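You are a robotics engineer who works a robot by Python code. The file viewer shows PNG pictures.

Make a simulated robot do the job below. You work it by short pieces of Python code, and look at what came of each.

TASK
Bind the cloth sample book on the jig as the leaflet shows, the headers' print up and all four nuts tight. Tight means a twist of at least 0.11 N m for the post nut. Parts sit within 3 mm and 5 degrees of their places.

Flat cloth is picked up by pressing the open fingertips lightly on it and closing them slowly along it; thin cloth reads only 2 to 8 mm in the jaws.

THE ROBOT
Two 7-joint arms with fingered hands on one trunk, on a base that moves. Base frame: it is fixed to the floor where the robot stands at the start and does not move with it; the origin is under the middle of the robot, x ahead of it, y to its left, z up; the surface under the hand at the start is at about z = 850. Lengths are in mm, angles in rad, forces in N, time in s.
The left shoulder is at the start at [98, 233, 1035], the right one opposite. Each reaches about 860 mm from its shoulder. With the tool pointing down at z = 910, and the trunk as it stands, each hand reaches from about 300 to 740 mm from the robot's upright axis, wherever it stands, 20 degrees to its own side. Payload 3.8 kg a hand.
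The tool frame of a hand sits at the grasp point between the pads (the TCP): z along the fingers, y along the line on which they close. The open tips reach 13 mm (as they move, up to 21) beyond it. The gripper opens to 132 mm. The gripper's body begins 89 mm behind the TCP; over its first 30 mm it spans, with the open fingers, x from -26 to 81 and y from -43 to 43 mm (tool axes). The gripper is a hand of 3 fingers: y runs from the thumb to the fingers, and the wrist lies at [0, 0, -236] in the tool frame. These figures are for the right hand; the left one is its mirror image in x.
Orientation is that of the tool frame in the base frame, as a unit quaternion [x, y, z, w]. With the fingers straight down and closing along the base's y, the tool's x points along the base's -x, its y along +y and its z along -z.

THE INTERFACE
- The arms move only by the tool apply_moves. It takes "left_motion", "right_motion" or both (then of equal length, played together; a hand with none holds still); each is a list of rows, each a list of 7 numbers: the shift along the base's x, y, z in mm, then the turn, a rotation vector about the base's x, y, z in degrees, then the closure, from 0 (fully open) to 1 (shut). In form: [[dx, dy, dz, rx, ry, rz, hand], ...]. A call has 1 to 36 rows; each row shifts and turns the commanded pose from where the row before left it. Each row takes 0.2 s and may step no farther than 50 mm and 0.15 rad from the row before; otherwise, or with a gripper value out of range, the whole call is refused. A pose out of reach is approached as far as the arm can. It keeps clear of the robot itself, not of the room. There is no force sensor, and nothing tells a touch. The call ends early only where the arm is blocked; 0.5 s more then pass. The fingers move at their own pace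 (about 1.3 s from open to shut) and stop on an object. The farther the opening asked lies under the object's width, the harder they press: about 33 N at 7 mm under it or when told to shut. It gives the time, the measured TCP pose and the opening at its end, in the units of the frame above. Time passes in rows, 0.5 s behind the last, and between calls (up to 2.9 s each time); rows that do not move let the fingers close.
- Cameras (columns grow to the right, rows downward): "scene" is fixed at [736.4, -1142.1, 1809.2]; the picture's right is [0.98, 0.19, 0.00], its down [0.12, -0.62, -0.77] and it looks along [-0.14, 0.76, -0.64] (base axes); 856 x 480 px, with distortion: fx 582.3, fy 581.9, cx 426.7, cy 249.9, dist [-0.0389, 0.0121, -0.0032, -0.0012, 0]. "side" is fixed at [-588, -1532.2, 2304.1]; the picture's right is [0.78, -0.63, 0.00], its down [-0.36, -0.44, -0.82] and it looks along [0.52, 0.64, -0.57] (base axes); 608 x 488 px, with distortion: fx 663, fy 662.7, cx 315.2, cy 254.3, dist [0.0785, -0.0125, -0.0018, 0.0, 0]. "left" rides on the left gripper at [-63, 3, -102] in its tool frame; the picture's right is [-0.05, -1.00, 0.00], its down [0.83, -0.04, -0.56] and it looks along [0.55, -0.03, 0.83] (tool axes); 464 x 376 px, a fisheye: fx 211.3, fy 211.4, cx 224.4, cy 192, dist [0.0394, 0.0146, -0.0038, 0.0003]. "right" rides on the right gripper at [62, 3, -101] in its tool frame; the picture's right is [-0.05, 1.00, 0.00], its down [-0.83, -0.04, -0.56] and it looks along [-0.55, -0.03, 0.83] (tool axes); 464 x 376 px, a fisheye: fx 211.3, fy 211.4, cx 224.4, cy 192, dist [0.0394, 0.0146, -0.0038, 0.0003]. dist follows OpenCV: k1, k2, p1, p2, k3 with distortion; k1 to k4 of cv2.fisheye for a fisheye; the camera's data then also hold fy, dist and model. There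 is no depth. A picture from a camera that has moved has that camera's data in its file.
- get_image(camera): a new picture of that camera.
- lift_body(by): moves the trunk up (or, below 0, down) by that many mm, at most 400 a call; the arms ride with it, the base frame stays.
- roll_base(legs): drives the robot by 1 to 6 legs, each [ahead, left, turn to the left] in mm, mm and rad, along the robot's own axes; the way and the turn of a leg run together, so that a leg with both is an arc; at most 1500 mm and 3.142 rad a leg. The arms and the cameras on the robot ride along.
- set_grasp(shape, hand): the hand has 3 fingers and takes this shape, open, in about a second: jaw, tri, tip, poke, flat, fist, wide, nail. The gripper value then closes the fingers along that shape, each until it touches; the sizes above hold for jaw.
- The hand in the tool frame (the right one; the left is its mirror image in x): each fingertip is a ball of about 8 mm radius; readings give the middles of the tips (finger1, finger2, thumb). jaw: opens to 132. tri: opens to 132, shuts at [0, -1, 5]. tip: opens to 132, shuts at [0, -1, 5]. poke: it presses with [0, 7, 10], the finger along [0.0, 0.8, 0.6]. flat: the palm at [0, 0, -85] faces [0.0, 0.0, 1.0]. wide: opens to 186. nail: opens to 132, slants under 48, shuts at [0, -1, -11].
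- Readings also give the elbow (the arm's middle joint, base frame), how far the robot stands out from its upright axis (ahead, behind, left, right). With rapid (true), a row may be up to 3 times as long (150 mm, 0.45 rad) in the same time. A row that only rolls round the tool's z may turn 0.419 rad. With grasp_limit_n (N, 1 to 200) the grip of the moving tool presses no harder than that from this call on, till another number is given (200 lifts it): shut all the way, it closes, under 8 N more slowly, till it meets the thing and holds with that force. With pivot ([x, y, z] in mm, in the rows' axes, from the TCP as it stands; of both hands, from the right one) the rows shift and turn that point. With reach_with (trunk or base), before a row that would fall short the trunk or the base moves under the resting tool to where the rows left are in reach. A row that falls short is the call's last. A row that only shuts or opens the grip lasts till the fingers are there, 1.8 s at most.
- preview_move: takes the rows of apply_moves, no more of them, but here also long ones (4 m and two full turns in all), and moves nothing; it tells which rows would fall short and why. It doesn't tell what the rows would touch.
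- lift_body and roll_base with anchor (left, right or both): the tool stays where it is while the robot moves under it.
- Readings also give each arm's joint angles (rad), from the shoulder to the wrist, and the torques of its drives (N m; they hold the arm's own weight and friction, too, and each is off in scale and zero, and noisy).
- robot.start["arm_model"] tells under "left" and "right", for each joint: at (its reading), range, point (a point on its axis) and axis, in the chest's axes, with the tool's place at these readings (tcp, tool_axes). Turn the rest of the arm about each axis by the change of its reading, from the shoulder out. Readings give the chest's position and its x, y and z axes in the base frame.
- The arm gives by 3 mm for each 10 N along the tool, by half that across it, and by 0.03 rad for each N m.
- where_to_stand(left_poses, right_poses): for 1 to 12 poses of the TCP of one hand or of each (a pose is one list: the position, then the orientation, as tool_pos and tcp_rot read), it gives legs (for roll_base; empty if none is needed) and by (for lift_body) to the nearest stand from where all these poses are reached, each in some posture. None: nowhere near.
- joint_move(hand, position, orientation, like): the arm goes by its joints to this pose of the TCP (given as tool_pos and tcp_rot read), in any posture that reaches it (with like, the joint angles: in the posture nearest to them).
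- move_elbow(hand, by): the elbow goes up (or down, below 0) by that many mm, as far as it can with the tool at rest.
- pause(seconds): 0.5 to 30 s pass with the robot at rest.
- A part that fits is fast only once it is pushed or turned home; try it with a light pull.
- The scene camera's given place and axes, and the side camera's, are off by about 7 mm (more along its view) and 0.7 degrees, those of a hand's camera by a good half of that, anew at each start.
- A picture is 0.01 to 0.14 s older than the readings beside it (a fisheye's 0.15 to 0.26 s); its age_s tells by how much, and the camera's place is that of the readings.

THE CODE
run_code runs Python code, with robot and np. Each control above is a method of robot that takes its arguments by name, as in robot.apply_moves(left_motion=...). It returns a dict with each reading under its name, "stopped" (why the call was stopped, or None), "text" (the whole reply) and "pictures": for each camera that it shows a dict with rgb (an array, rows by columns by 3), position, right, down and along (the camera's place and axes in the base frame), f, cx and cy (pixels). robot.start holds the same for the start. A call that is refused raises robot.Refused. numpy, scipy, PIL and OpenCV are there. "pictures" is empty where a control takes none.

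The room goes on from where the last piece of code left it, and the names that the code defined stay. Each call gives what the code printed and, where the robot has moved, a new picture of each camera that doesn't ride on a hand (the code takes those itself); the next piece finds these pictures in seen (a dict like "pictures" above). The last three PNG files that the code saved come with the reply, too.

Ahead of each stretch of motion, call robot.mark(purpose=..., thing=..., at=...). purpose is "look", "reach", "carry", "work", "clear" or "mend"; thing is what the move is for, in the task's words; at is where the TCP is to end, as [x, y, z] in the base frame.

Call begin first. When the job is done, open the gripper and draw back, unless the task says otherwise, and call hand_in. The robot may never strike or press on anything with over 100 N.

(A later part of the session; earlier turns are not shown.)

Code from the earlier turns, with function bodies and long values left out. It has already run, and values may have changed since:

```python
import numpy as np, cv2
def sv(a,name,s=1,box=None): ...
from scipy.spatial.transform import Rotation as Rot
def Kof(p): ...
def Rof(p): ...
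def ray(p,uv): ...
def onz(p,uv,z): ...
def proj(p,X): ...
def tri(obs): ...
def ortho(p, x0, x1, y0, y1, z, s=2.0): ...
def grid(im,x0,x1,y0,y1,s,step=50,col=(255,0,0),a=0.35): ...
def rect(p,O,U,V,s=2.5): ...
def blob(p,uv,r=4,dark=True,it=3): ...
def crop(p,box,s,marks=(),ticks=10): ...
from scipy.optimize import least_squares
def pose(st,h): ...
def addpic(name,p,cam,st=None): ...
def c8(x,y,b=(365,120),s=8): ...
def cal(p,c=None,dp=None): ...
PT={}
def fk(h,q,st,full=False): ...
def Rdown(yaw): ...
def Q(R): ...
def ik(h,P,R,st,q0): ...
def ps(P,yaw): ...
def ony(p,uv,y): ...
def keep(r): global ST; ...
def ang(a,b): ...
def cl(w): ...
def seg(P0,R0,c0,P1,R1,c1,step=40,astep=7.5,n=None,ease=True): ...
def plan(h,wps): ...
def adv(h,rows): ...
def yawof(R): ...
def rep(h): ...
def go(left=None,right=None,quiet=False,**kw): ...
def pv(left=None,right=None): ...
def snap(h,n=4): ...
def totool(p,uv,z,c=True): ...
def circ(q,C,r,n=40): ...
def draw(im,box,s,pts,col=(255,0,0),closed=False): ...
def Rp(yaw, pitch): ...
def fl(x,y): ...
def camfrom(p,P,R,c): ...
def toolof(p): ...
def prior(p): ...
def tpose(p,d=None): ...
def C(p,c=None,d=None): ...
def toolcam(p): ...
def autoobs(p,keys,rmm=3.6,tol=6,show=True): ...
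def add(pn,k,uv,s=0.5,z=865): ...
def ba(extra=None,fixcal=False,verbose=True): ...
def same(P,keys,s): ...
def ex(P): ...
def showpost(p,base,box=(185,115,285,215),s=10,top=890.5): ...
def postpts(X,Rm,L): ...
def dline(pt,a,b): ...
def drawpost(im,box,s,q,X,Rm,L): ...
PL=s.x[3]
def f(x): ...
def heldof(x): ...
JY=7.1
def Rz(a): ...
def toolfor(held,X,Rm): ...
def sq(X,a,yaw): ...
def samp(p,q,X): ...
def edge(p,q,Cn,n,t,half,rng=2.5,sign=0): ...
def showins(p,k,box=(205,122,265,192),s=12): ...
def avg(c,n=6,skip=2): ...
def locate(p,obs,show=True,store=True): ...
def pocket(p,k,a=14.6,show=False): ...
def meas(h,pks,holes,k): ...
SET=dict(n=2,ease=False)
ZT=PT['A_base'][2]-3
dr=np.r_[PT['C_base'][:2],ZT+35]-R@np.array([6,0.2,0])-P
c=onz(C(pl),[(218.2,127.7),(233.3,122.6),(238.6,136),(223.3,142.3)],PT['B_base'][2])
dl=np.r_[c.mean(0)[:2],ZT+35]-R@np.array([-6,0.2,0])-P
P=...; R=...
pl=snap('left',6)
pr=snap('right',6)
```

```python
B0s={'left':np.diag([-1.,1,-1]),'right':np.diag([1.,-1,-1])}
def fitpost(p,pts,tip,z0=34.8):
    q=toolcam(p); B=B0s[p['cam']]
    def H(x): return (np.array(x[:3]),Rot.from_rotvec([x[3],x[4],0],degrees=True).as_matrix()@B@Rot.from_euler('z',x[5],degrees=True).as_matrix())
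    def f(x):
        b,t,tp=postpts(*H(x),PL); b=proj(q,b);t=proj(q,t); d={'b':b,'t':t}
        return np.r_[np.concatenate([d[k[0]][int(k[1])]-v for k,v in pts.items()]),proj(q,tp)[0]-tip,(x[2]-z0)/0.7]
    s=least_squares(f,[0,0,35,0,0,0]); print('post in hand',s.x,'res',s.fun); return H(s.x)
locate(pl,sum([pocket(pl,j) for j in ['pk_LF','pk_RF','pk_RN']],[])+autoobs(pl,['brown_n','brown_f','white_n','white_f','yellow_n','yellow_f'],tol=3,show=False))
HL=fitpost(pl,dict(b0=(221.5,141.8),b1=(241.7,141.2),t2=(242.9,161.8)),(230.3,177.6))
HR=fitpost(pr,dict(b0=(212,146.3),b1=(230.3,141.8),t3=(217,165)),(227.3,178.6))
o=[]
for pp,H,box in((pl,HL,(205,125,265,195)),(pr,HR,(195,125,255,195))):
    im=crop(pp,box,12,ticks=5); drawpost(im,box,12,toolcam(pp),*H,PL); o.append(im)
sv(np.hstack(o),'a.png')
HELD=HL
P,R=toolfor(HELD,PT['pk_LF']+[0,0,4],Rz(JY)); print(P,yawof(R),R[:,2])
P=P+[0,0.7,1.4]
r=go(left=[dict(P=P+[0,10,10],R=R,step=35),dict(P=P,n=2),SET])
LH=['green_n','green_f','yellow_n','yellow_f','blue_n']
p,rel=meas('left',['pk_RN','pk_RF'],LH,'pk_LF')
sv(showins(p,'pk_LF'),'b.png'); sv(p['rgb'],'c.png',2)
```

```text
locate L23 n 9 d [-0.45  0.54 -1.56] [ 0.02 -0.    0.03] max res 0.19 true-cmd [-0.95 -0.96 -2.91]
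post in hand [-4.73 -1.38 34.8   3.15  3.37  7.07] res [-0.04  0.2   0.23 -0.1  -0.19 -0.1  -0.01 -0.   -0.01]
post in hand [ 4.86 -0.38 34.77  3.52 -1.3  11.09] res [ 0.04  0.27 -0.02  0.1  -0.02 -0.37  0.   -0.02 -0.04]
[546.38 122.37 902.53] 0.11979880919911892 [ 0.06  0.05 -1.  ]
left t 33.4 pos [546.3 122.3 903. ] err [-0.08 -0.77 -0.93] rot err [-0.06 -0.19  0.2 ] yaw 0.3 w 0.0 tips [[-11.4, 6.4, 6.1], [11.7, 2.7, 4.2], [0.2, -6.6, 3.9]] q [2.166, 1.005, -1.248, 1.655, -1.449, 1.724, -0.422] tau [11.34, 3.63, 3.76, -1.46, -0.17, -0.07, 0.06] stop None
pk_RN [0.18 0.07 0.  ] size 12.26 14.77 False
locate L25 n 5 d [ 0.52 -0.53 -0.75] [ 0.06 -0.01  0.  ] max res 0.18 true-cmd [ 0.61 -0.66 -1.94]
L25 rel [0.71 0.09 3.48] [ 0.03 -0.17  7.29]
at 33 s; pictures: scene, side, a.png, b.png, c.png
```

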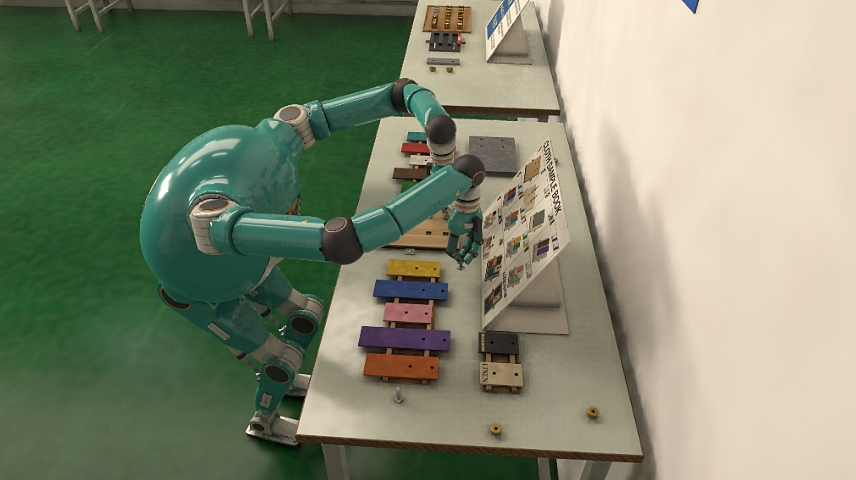

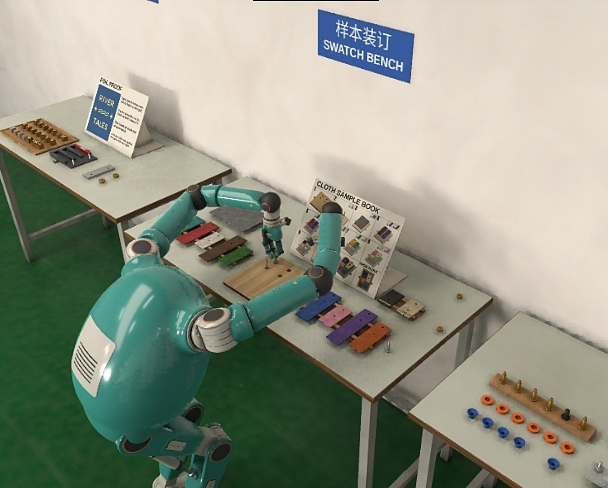

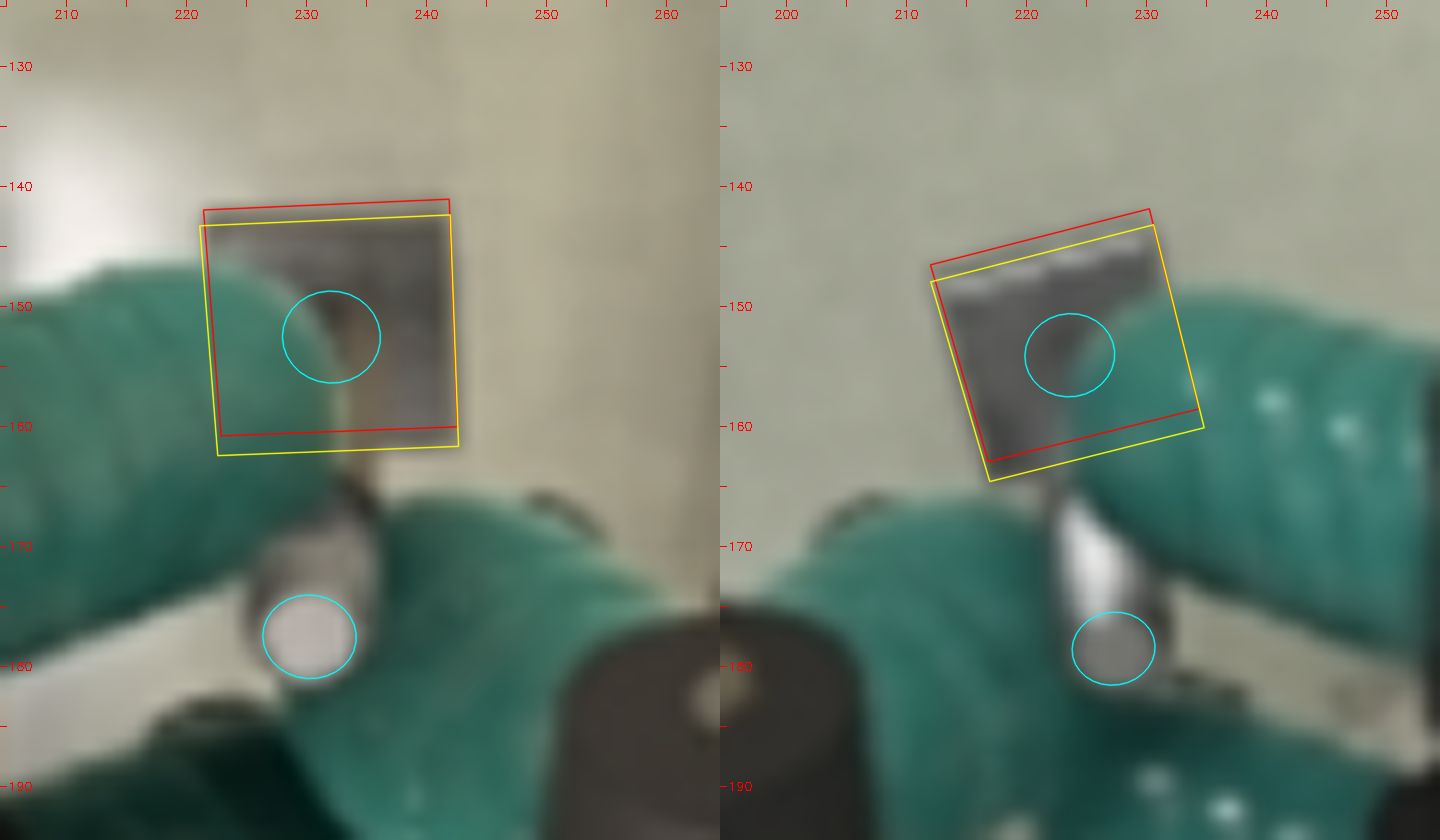

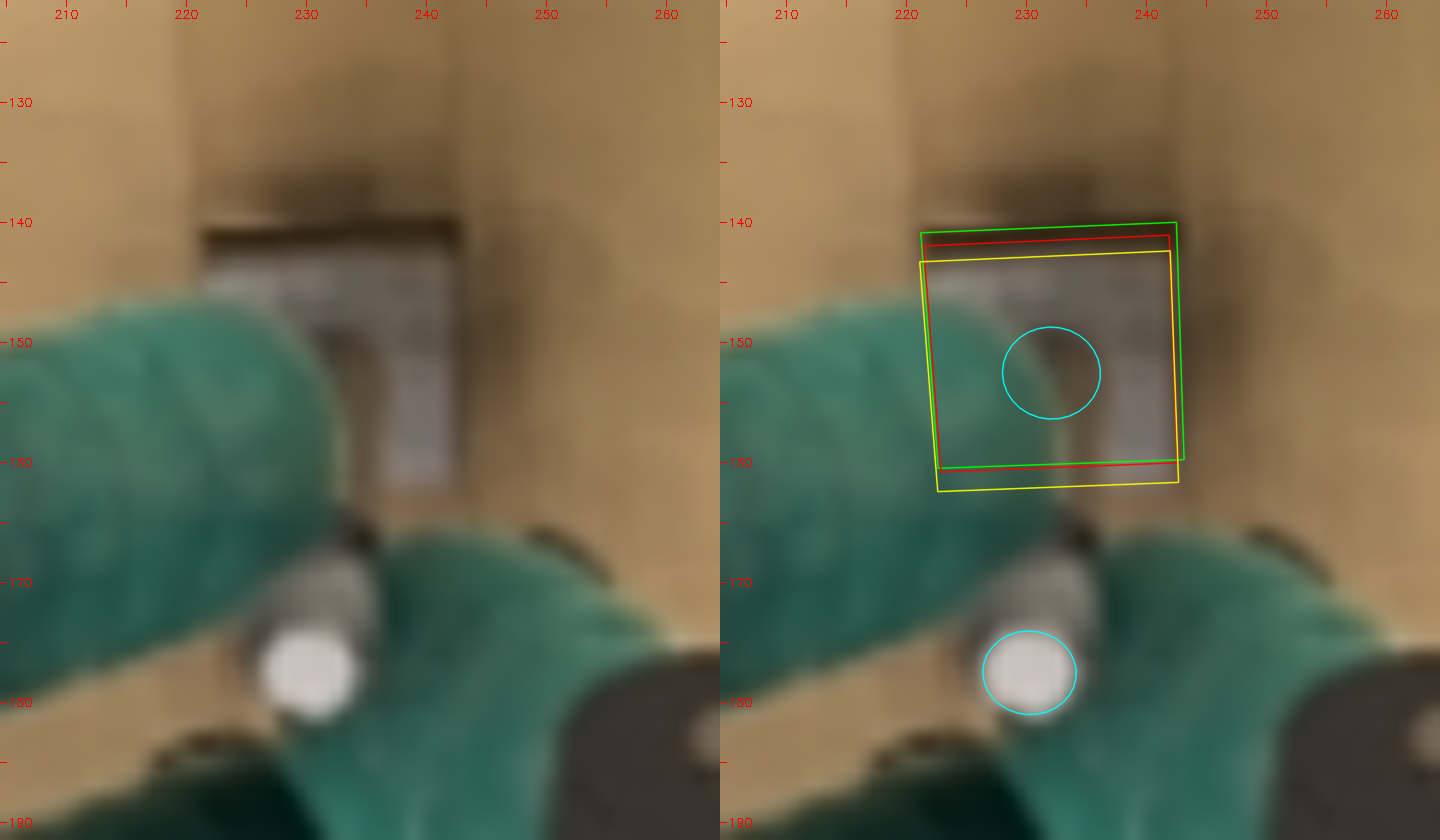

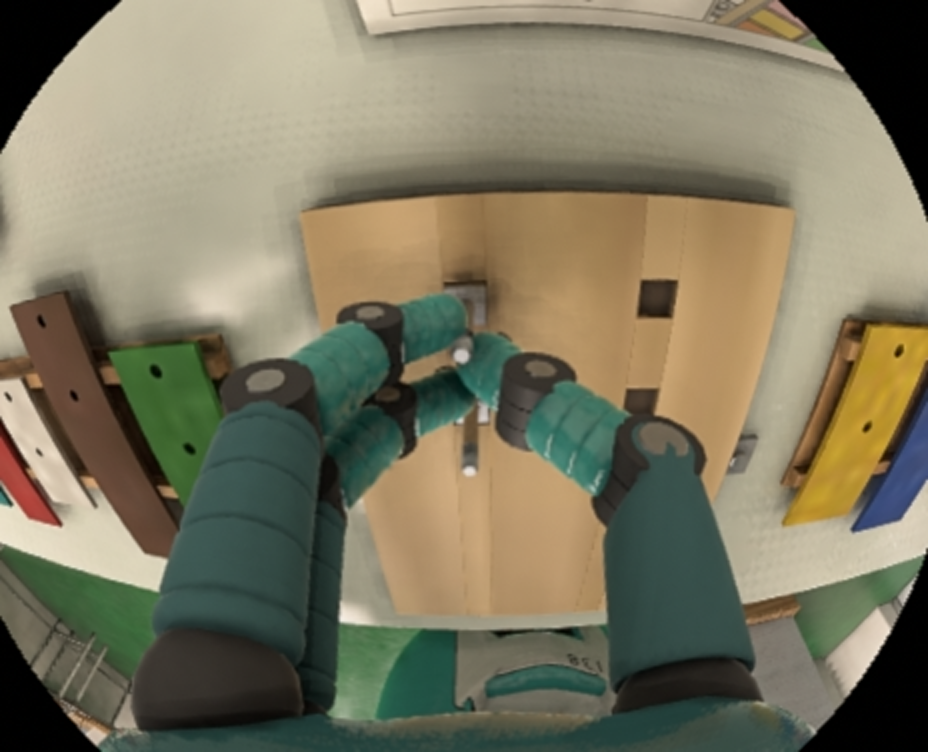

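```python
r=go(left=[dict(d=(-0.6,-0.05,-2),n=1),dict(d=(0,0,-4.2),n=3,ease=False),SET])
p,rel=meas('left',['pk_RF'],LH+['brown_n','brown_f'],'pk_LF')
sv(showins(p,'pk_LF'),'b.png')
```

```text
left t 34.7 pos [545.2 121.9 896.1] err [-0.58 -1.12 -1.63] rot err [ 0.06 -0.18  0.08] yaw 0.2 w 0.0 tips [[-11.4, 6.4, 6.1], [11.7, 2.7, 4.2], [0.2, -6.6, 3.9]] q [2.175, 1.011, -1.274, 1.663, -1.443, 1.702, -0.419] tau [11.24, 4.46, 3.86, -1.4, -0.12, -0.05, -0.01] stop None
locate L26 n 7 d [ 0.75  0.67 -1.  ] [ 0.01 -0.    0.09] max res 0.19 true-cmd [ 0.62 -0.82 -1.95]
L26 rel [ 0.13 -0.09 -2.73] [ 0.08 -0.19  7.27]
at 35 s; pictures: scene, side, b.png
```

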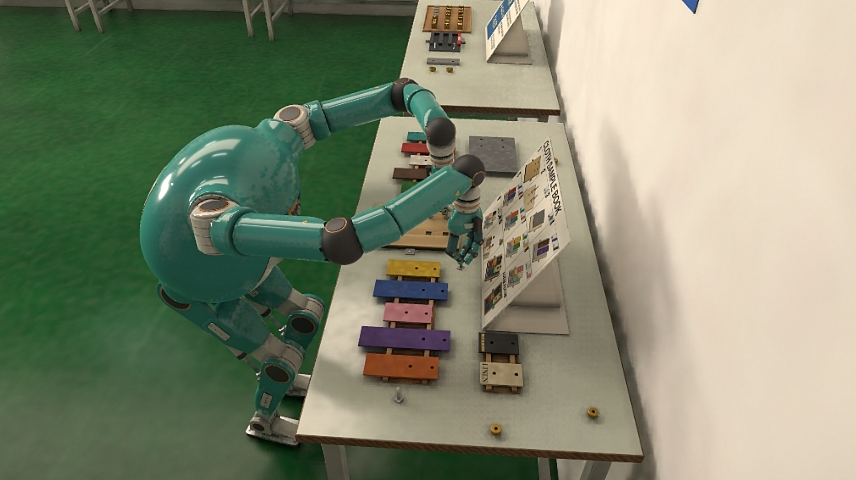

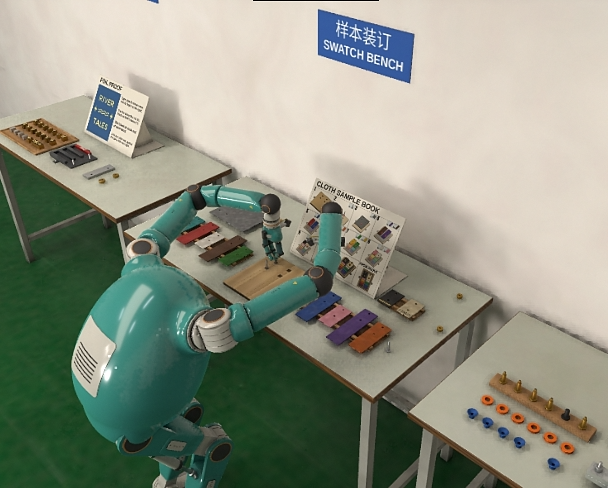

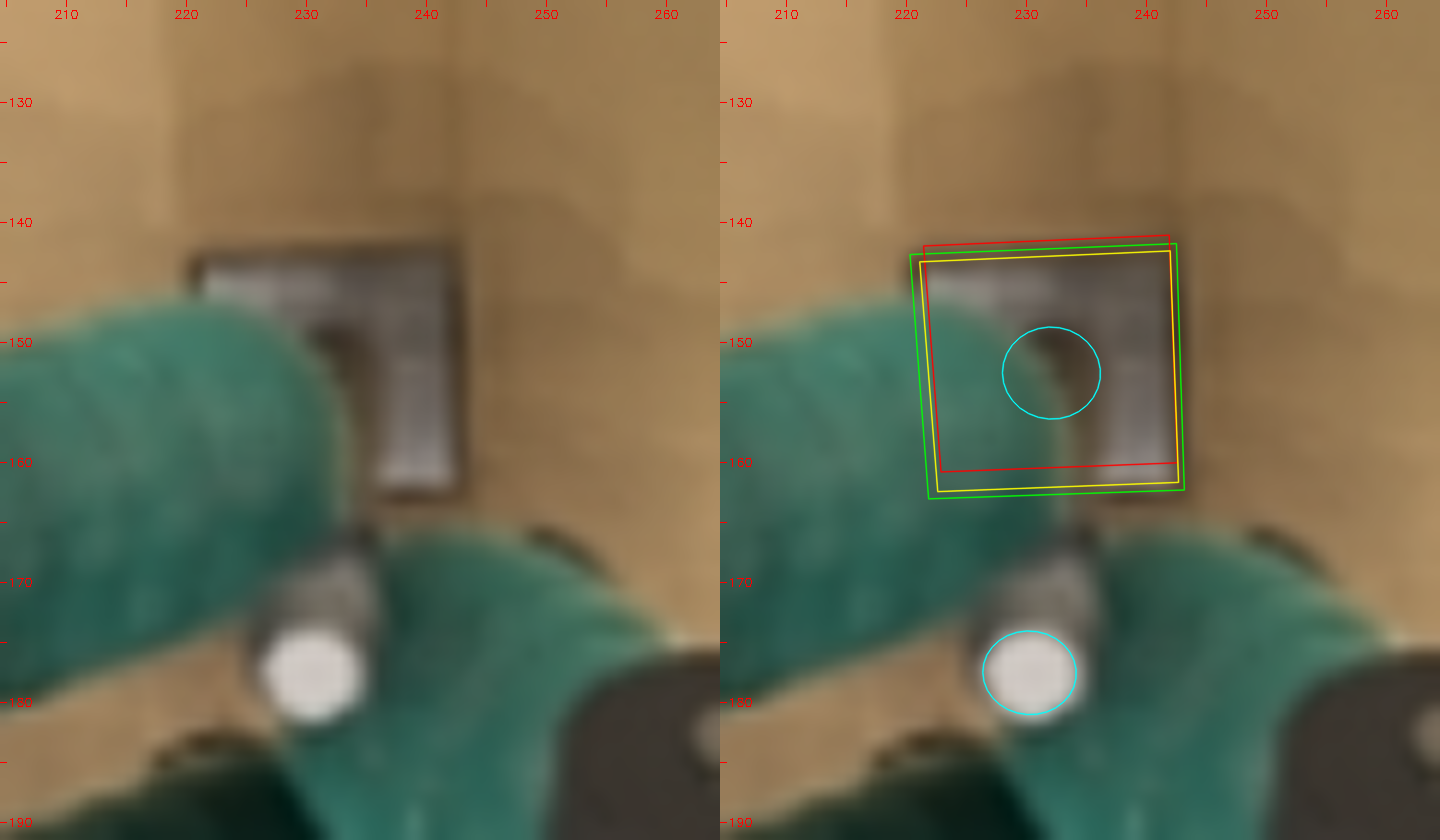

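```python
r=go(left=[dict(d=(0,0,-1),n=1)],quiet=True)
robot.mark(purpose='clear',thing='post',at=[546,122,940])
r=go(left=[dict(c=cl(16),n=1)],quiet=True)
HELD=HR
P,R=toolfor(HELD,PT['pk_RF']+[0,0,5],Rz(JY+180)); print(P,yawof(R),R[:,2])
P=P+[-1.0,0.8,-0.5]
wl=[dict(d=(0,0,42),n=2),dict(P=(590,290,965),R=Rdown(50),c=0.4,ease=False),dict(P=(640,465,950),R=Rdown(97),c=0),SET]
wr=[dict(n=4,ease=False),dict(P=P+[10,-20,16],R=R,step=30),dict(P=P,n=3),SET]
pv(left=wl,right=wr)
robot.mark(purpose='carry',thing='post',at=P.tolist())
r=go(left=wl,right=wr)
RH=['yellow_n','yellow_f','green_n','green_f','blue_n','blue_f']
p,rel=meas('right',['pk_RN'],RH,'pk_RF')
sv(showins(p,'pk_RF',box=(195,125,255,195)),'b.png'); sv(p['rgb'],'c.png',2)
pl=snap('left',4); print(pl['name']); sv(pl['rgb'],'a.png',2.5)
```

```text
[567.52  51.23 903.7 ] -4.029547962218655 [-0.02  0.06 -1.  ]
19 every row is in reach
left fingertips at the last pose, as now bent (base frame): [[622.0, 474.0, 944.0], [626.0, 450.0, 944.0], [657.0, 466.0, 945.0]]
right fingertips at the last pose, as now bent (base frame): [[556.0, 60.0, 899.0], [579.0, 56.0, 899.0], [567.0, 44.0, 899.0]]
left t 40.2 pos [638.8 463.6 947.9] err [-1.2 -1.4 -2.1] rot err [ 0.09 -0.08 -0.03] yaw 97.0 w 132.0 tips [[-11.7, 74.4, 6.0], [11.5, 74.0, 5.1], [-0.8, -75.8, 3.8]] q [2.21, 1.199, -1.354, 0.634, -1.513, 1.829, 0.061] tau [11.91, 4.53, 1.48, -0.04, -0.13, -0.08, 0.09] stop None
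right t 40.2 pos [568.1  52.6 903.3] err [1.58 0.57 0.1 ] rot err [ 0.21 -0.14 -0.37] yaw -4.4 w 0.1 tips [[12.3, 7.4, 5.8], [-12.2, 5.4, 4.5], [0.1, -7.1, 4.5]] q [2.236, 0.522, -1.192, 1.14, 1.688, -1.712, -0.365] tau [17.81, 4.53, 5.54, -0.27, 0.05, -0.01, 0.04] stop None
drop green_n 2.497582418157471
locate R27 n 6 d [ 0.44 -0.06 -0.28] [0.03 0.   0.04] max res 0.19 true-cmd [ 1.29  0.08 -0.01]
R27 rel [0.38 1.07 4.49] [   0.21    0.39 -173.19]
L28
at 40 s; pictures: scene, side, b.png, c.png, a.png
```

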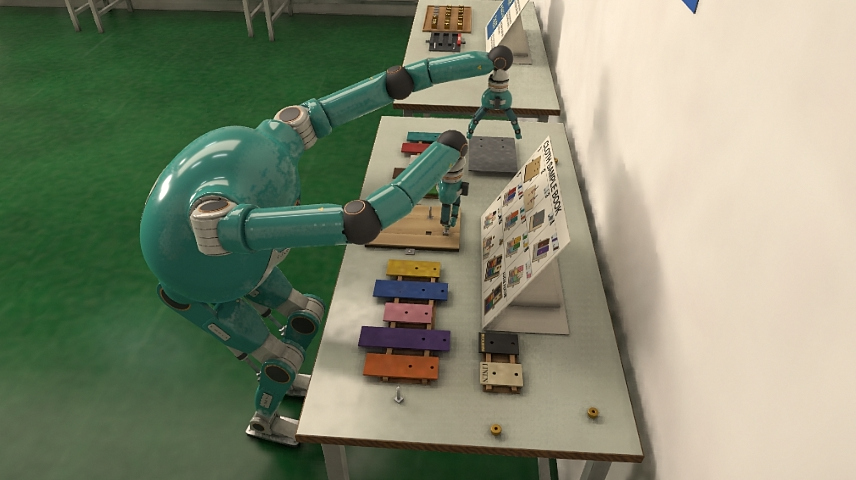

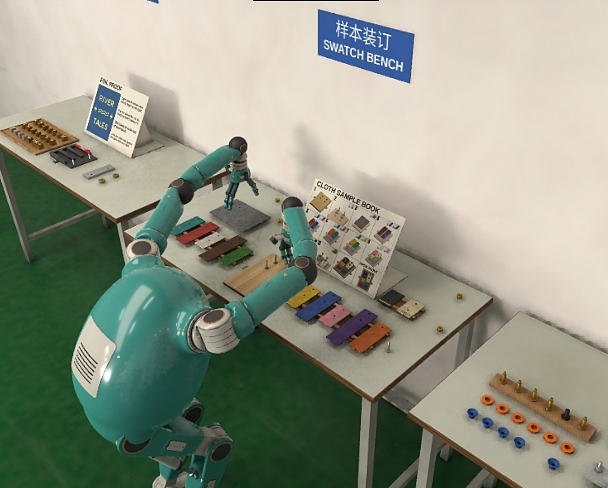

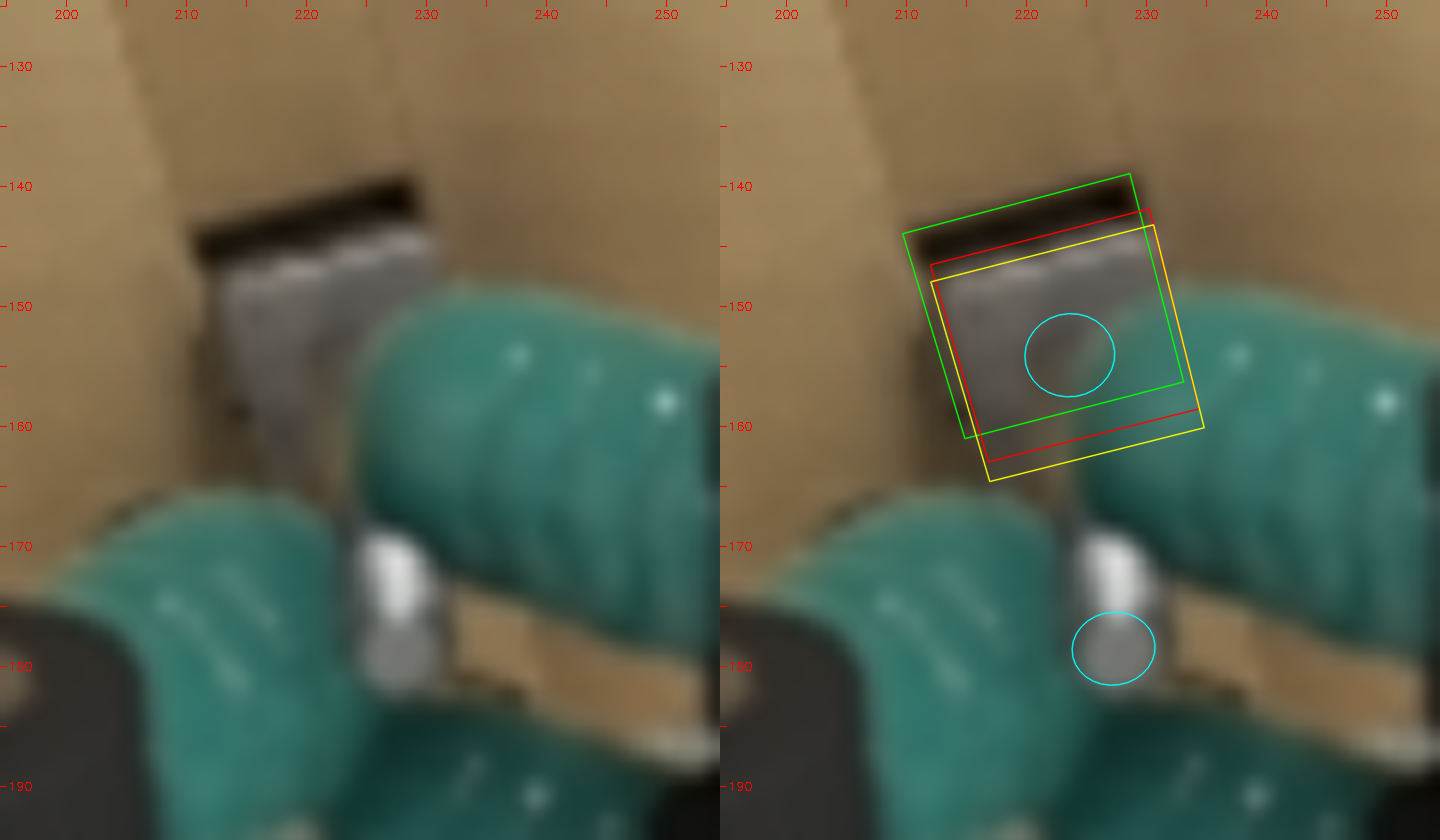

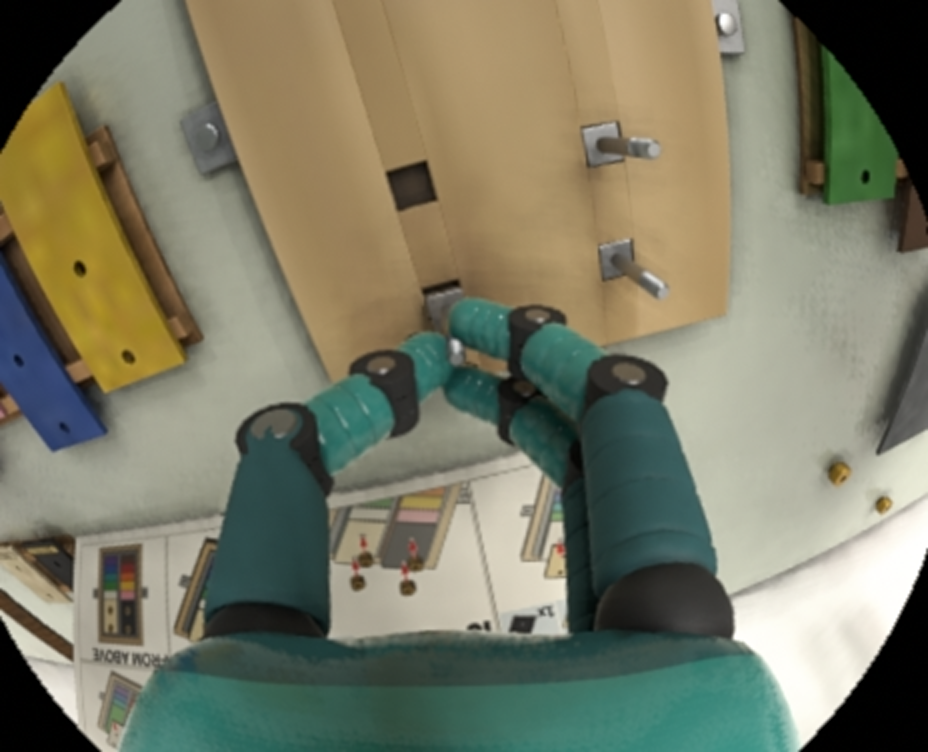

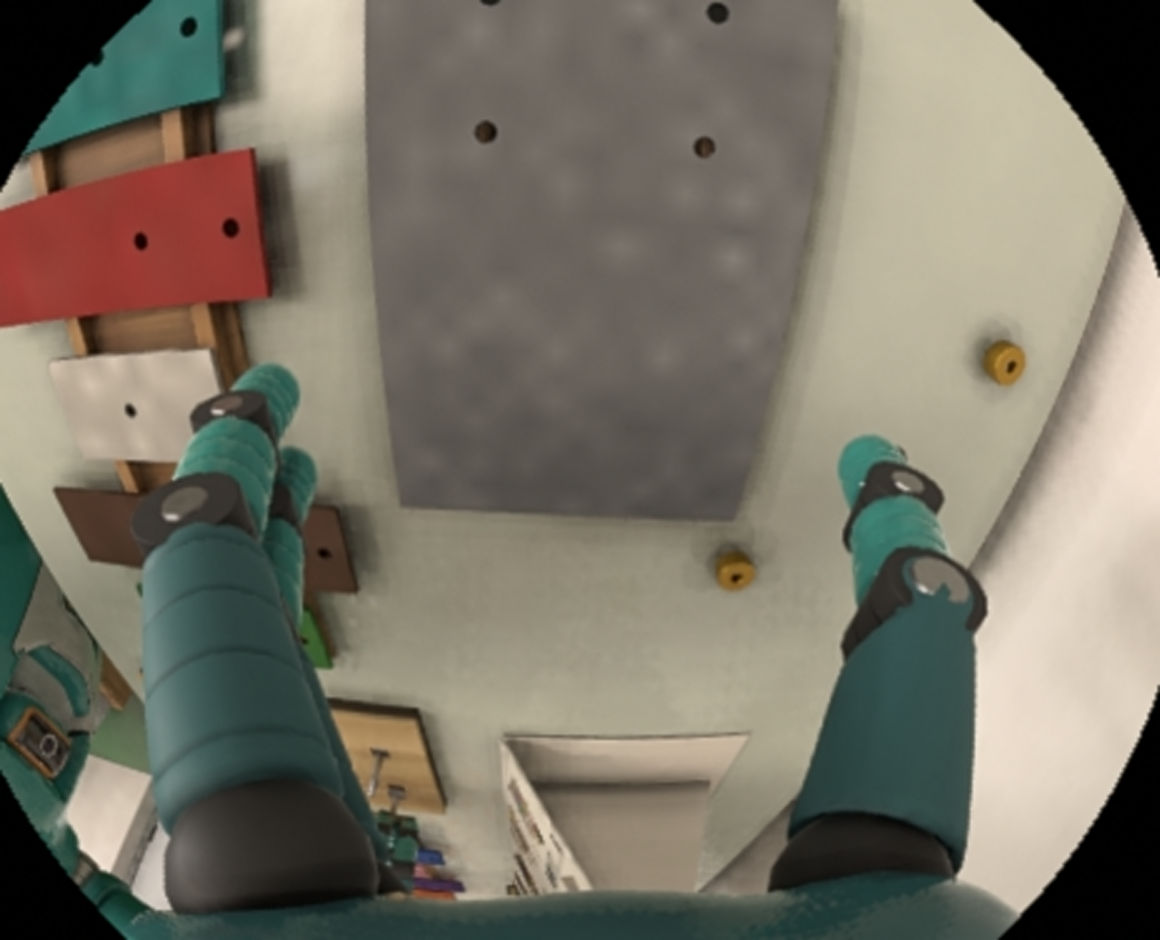

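```python
RH=['yellow_n','yellow_f','green_f','blue_n','blue_f']
r=go(right=[dict(d=(-0.35,-1.05,-2),n=1),dict(d=(0,0,-2),n=1),SET])
p,rel=meas('right',['pk_RN'],RH,'pk_RF')
sv(showins(p,'pk_RF',box=(195,125,255,195)),'a.png')
if np.abs(rel[:2]).max()<0.9:
    r=go(right=[dict(d=(-rel[0],-rel[1],0),n=1),dict(d=(0,0,-2.9-rel[2]),n=2),SET])
    p,rel=meas('right',['pk_RN'],RH,'pk_RF')
    sv(showins(p,'pk_RF',box=(195,125,255,195)),'b.png')
```

```text
right t 41.1 pos [567.1  49.7 898.8] err [ 0.93 -1.28 -0.4 ] rot err [ 0.21 -0.14 -0.37] yaw -4.4 w 0.1 tips [[11.9, 7.2, 4.9], [-12.2, 5.4, 4.5], [0.1, -7.1, 4.5]] q [2.227, 0.529, -1.192, 1.154, 1.684, -1.707, -0.361] tau [18.1, 4.05, 5.49, -0.43, 0.05, -0.02, 0.05] stop None
locate R29 n 5 d [0.42 0.01 0.5 ] [0.02 0.01 0.04] max res 0.20 true-cmd [ 1.14 -0.81 -0.01]
R29 rel [-0.14 -0.86  0.5 ] [   0.16    0.42 -173.2 ]
right t 42.2 pos [566.4  51.3 894.9] err [ 0.08 -0.54 -0.9 ] rot err [ 0.21 -0.14 -0.37] yaw -4.4 w 0.1 tips [[11.9, 7.2, 4.9], [-12.2, 5.4, 4.5], [0.1, -7.1, 4.5]] q [2.222, 0.525, -1.194, 1.154, 1.681, -1.703, -0.358] tau [17.93, 4.19, 5.48, -0.13, 0.07, -0.02, 0.03] stop None
locate R30 n 5 d [ 0.36 -0.2   0.76] [0.01 0.02 0.05] max res 0.19 true-cmd [ 0.68 -0.09  0.18]
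R30 rel [-0.45  0.71 -2.72] [   0.19    0.4  -173.19]
at 42 s; pictures: scene, side, a.png, b.png
```

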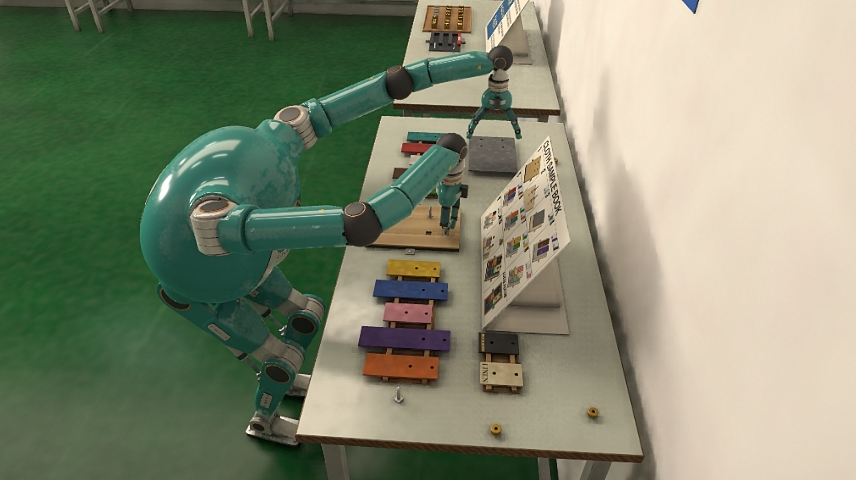

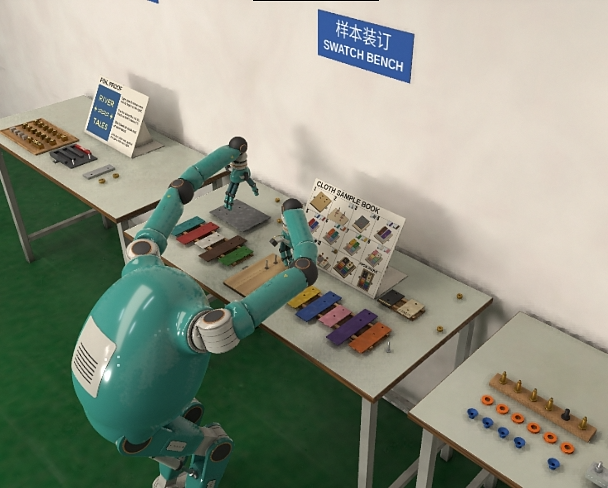

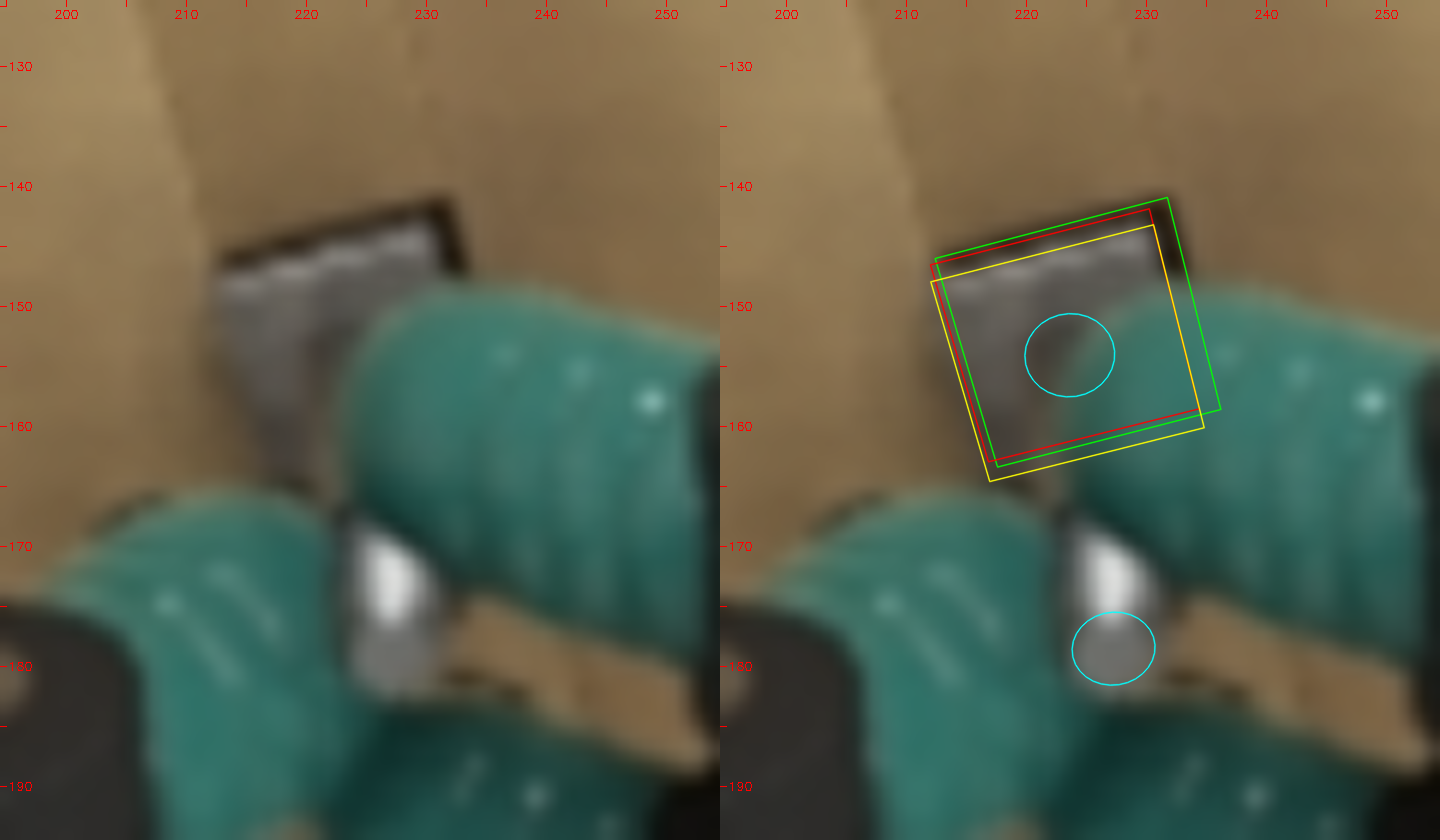

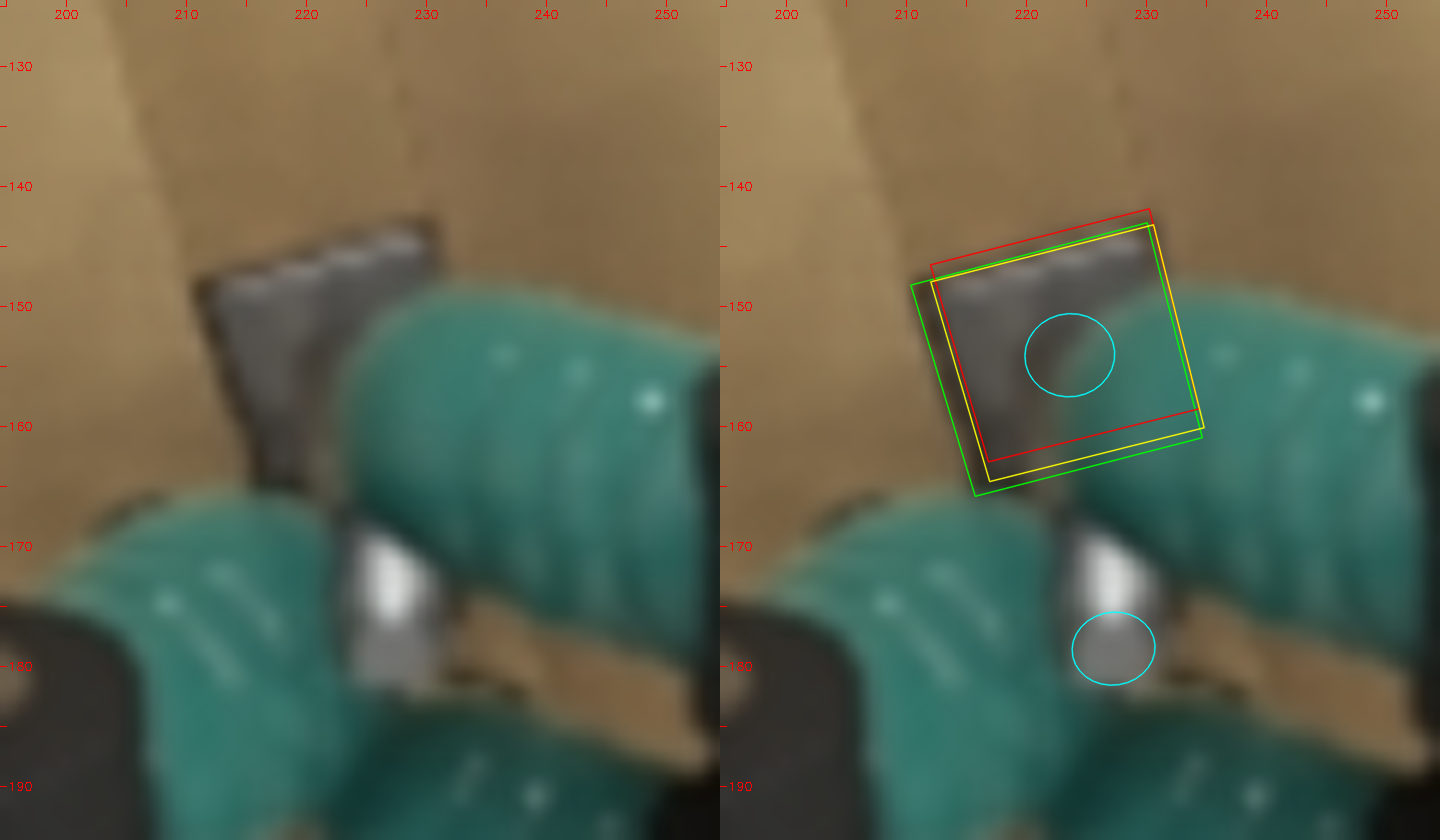

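```python
r=go(right=[dict(d=(0.1,-0.1,-1),n=1)],quiet=True)
robot.mark(purpose='clear',thing='post',at=[567,52,938])
r=go(right=[dict(c=cl(16),n=1)],quiet=True)
tr=np.r_[PT['D_base'][:2],925]-Rdown(-32)@np.array([6,0,0])
robot.mark(purpose='reach',thing='post',at=(tr-[0,0,40]).tolist())
r=go(right=[dict(d=(0,0,42),n=2),dict(P=(562,-220,950),R=Rdown(-18),c=cl(24),ease=False,step=45),dict(P=tr+[-1,1,0],R=Rdown(-32),step=45),SET])
pr=snap('right',4); print(pr['name'])
locate(pr,autoobs(pr,['orange_n','orange_f','purple_n','purple_f','pink_n','pink_f','linen_n','linen_f'],tol=4,show=False))
sv(showpost(pr,PT['D_base'],box=(175,105,275,205),s=10),'a.png'); sv(pr['rgb'],'b.png',2.5)
S1=avg('scene',4); sv(crop(S1,(410,190,470,250),14),'c.png')
```

```text
right t 47.6 pos [ 559.  -472.8  924.8] err [-1.32 -0.75 -0.2 ] rot err [ 0.36  0.02 -0.05] yaw -32.0 w 22.5 tips [[12.4, 20.1, 6.1], [-12.5, 19.1, 6.2], [-0.4, -21.8, 4.6]] q [1.895, 1.541, -1.077, 1.262, 1.681, -1.803, -0.81] tau [12.0, 5.4, 5.31, -0.18, -0.08, -0.04, 0.07] stop None
R31
locate R31 n 7 d [ 1.38 -0.12  0.27] [-0.06 -0.11 -0.03] max res 1.30 true-cmd [ 0.01 -0.88 -0.04]
at 48 s; pictures: scene, side, a.png, b.png, c.png
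```

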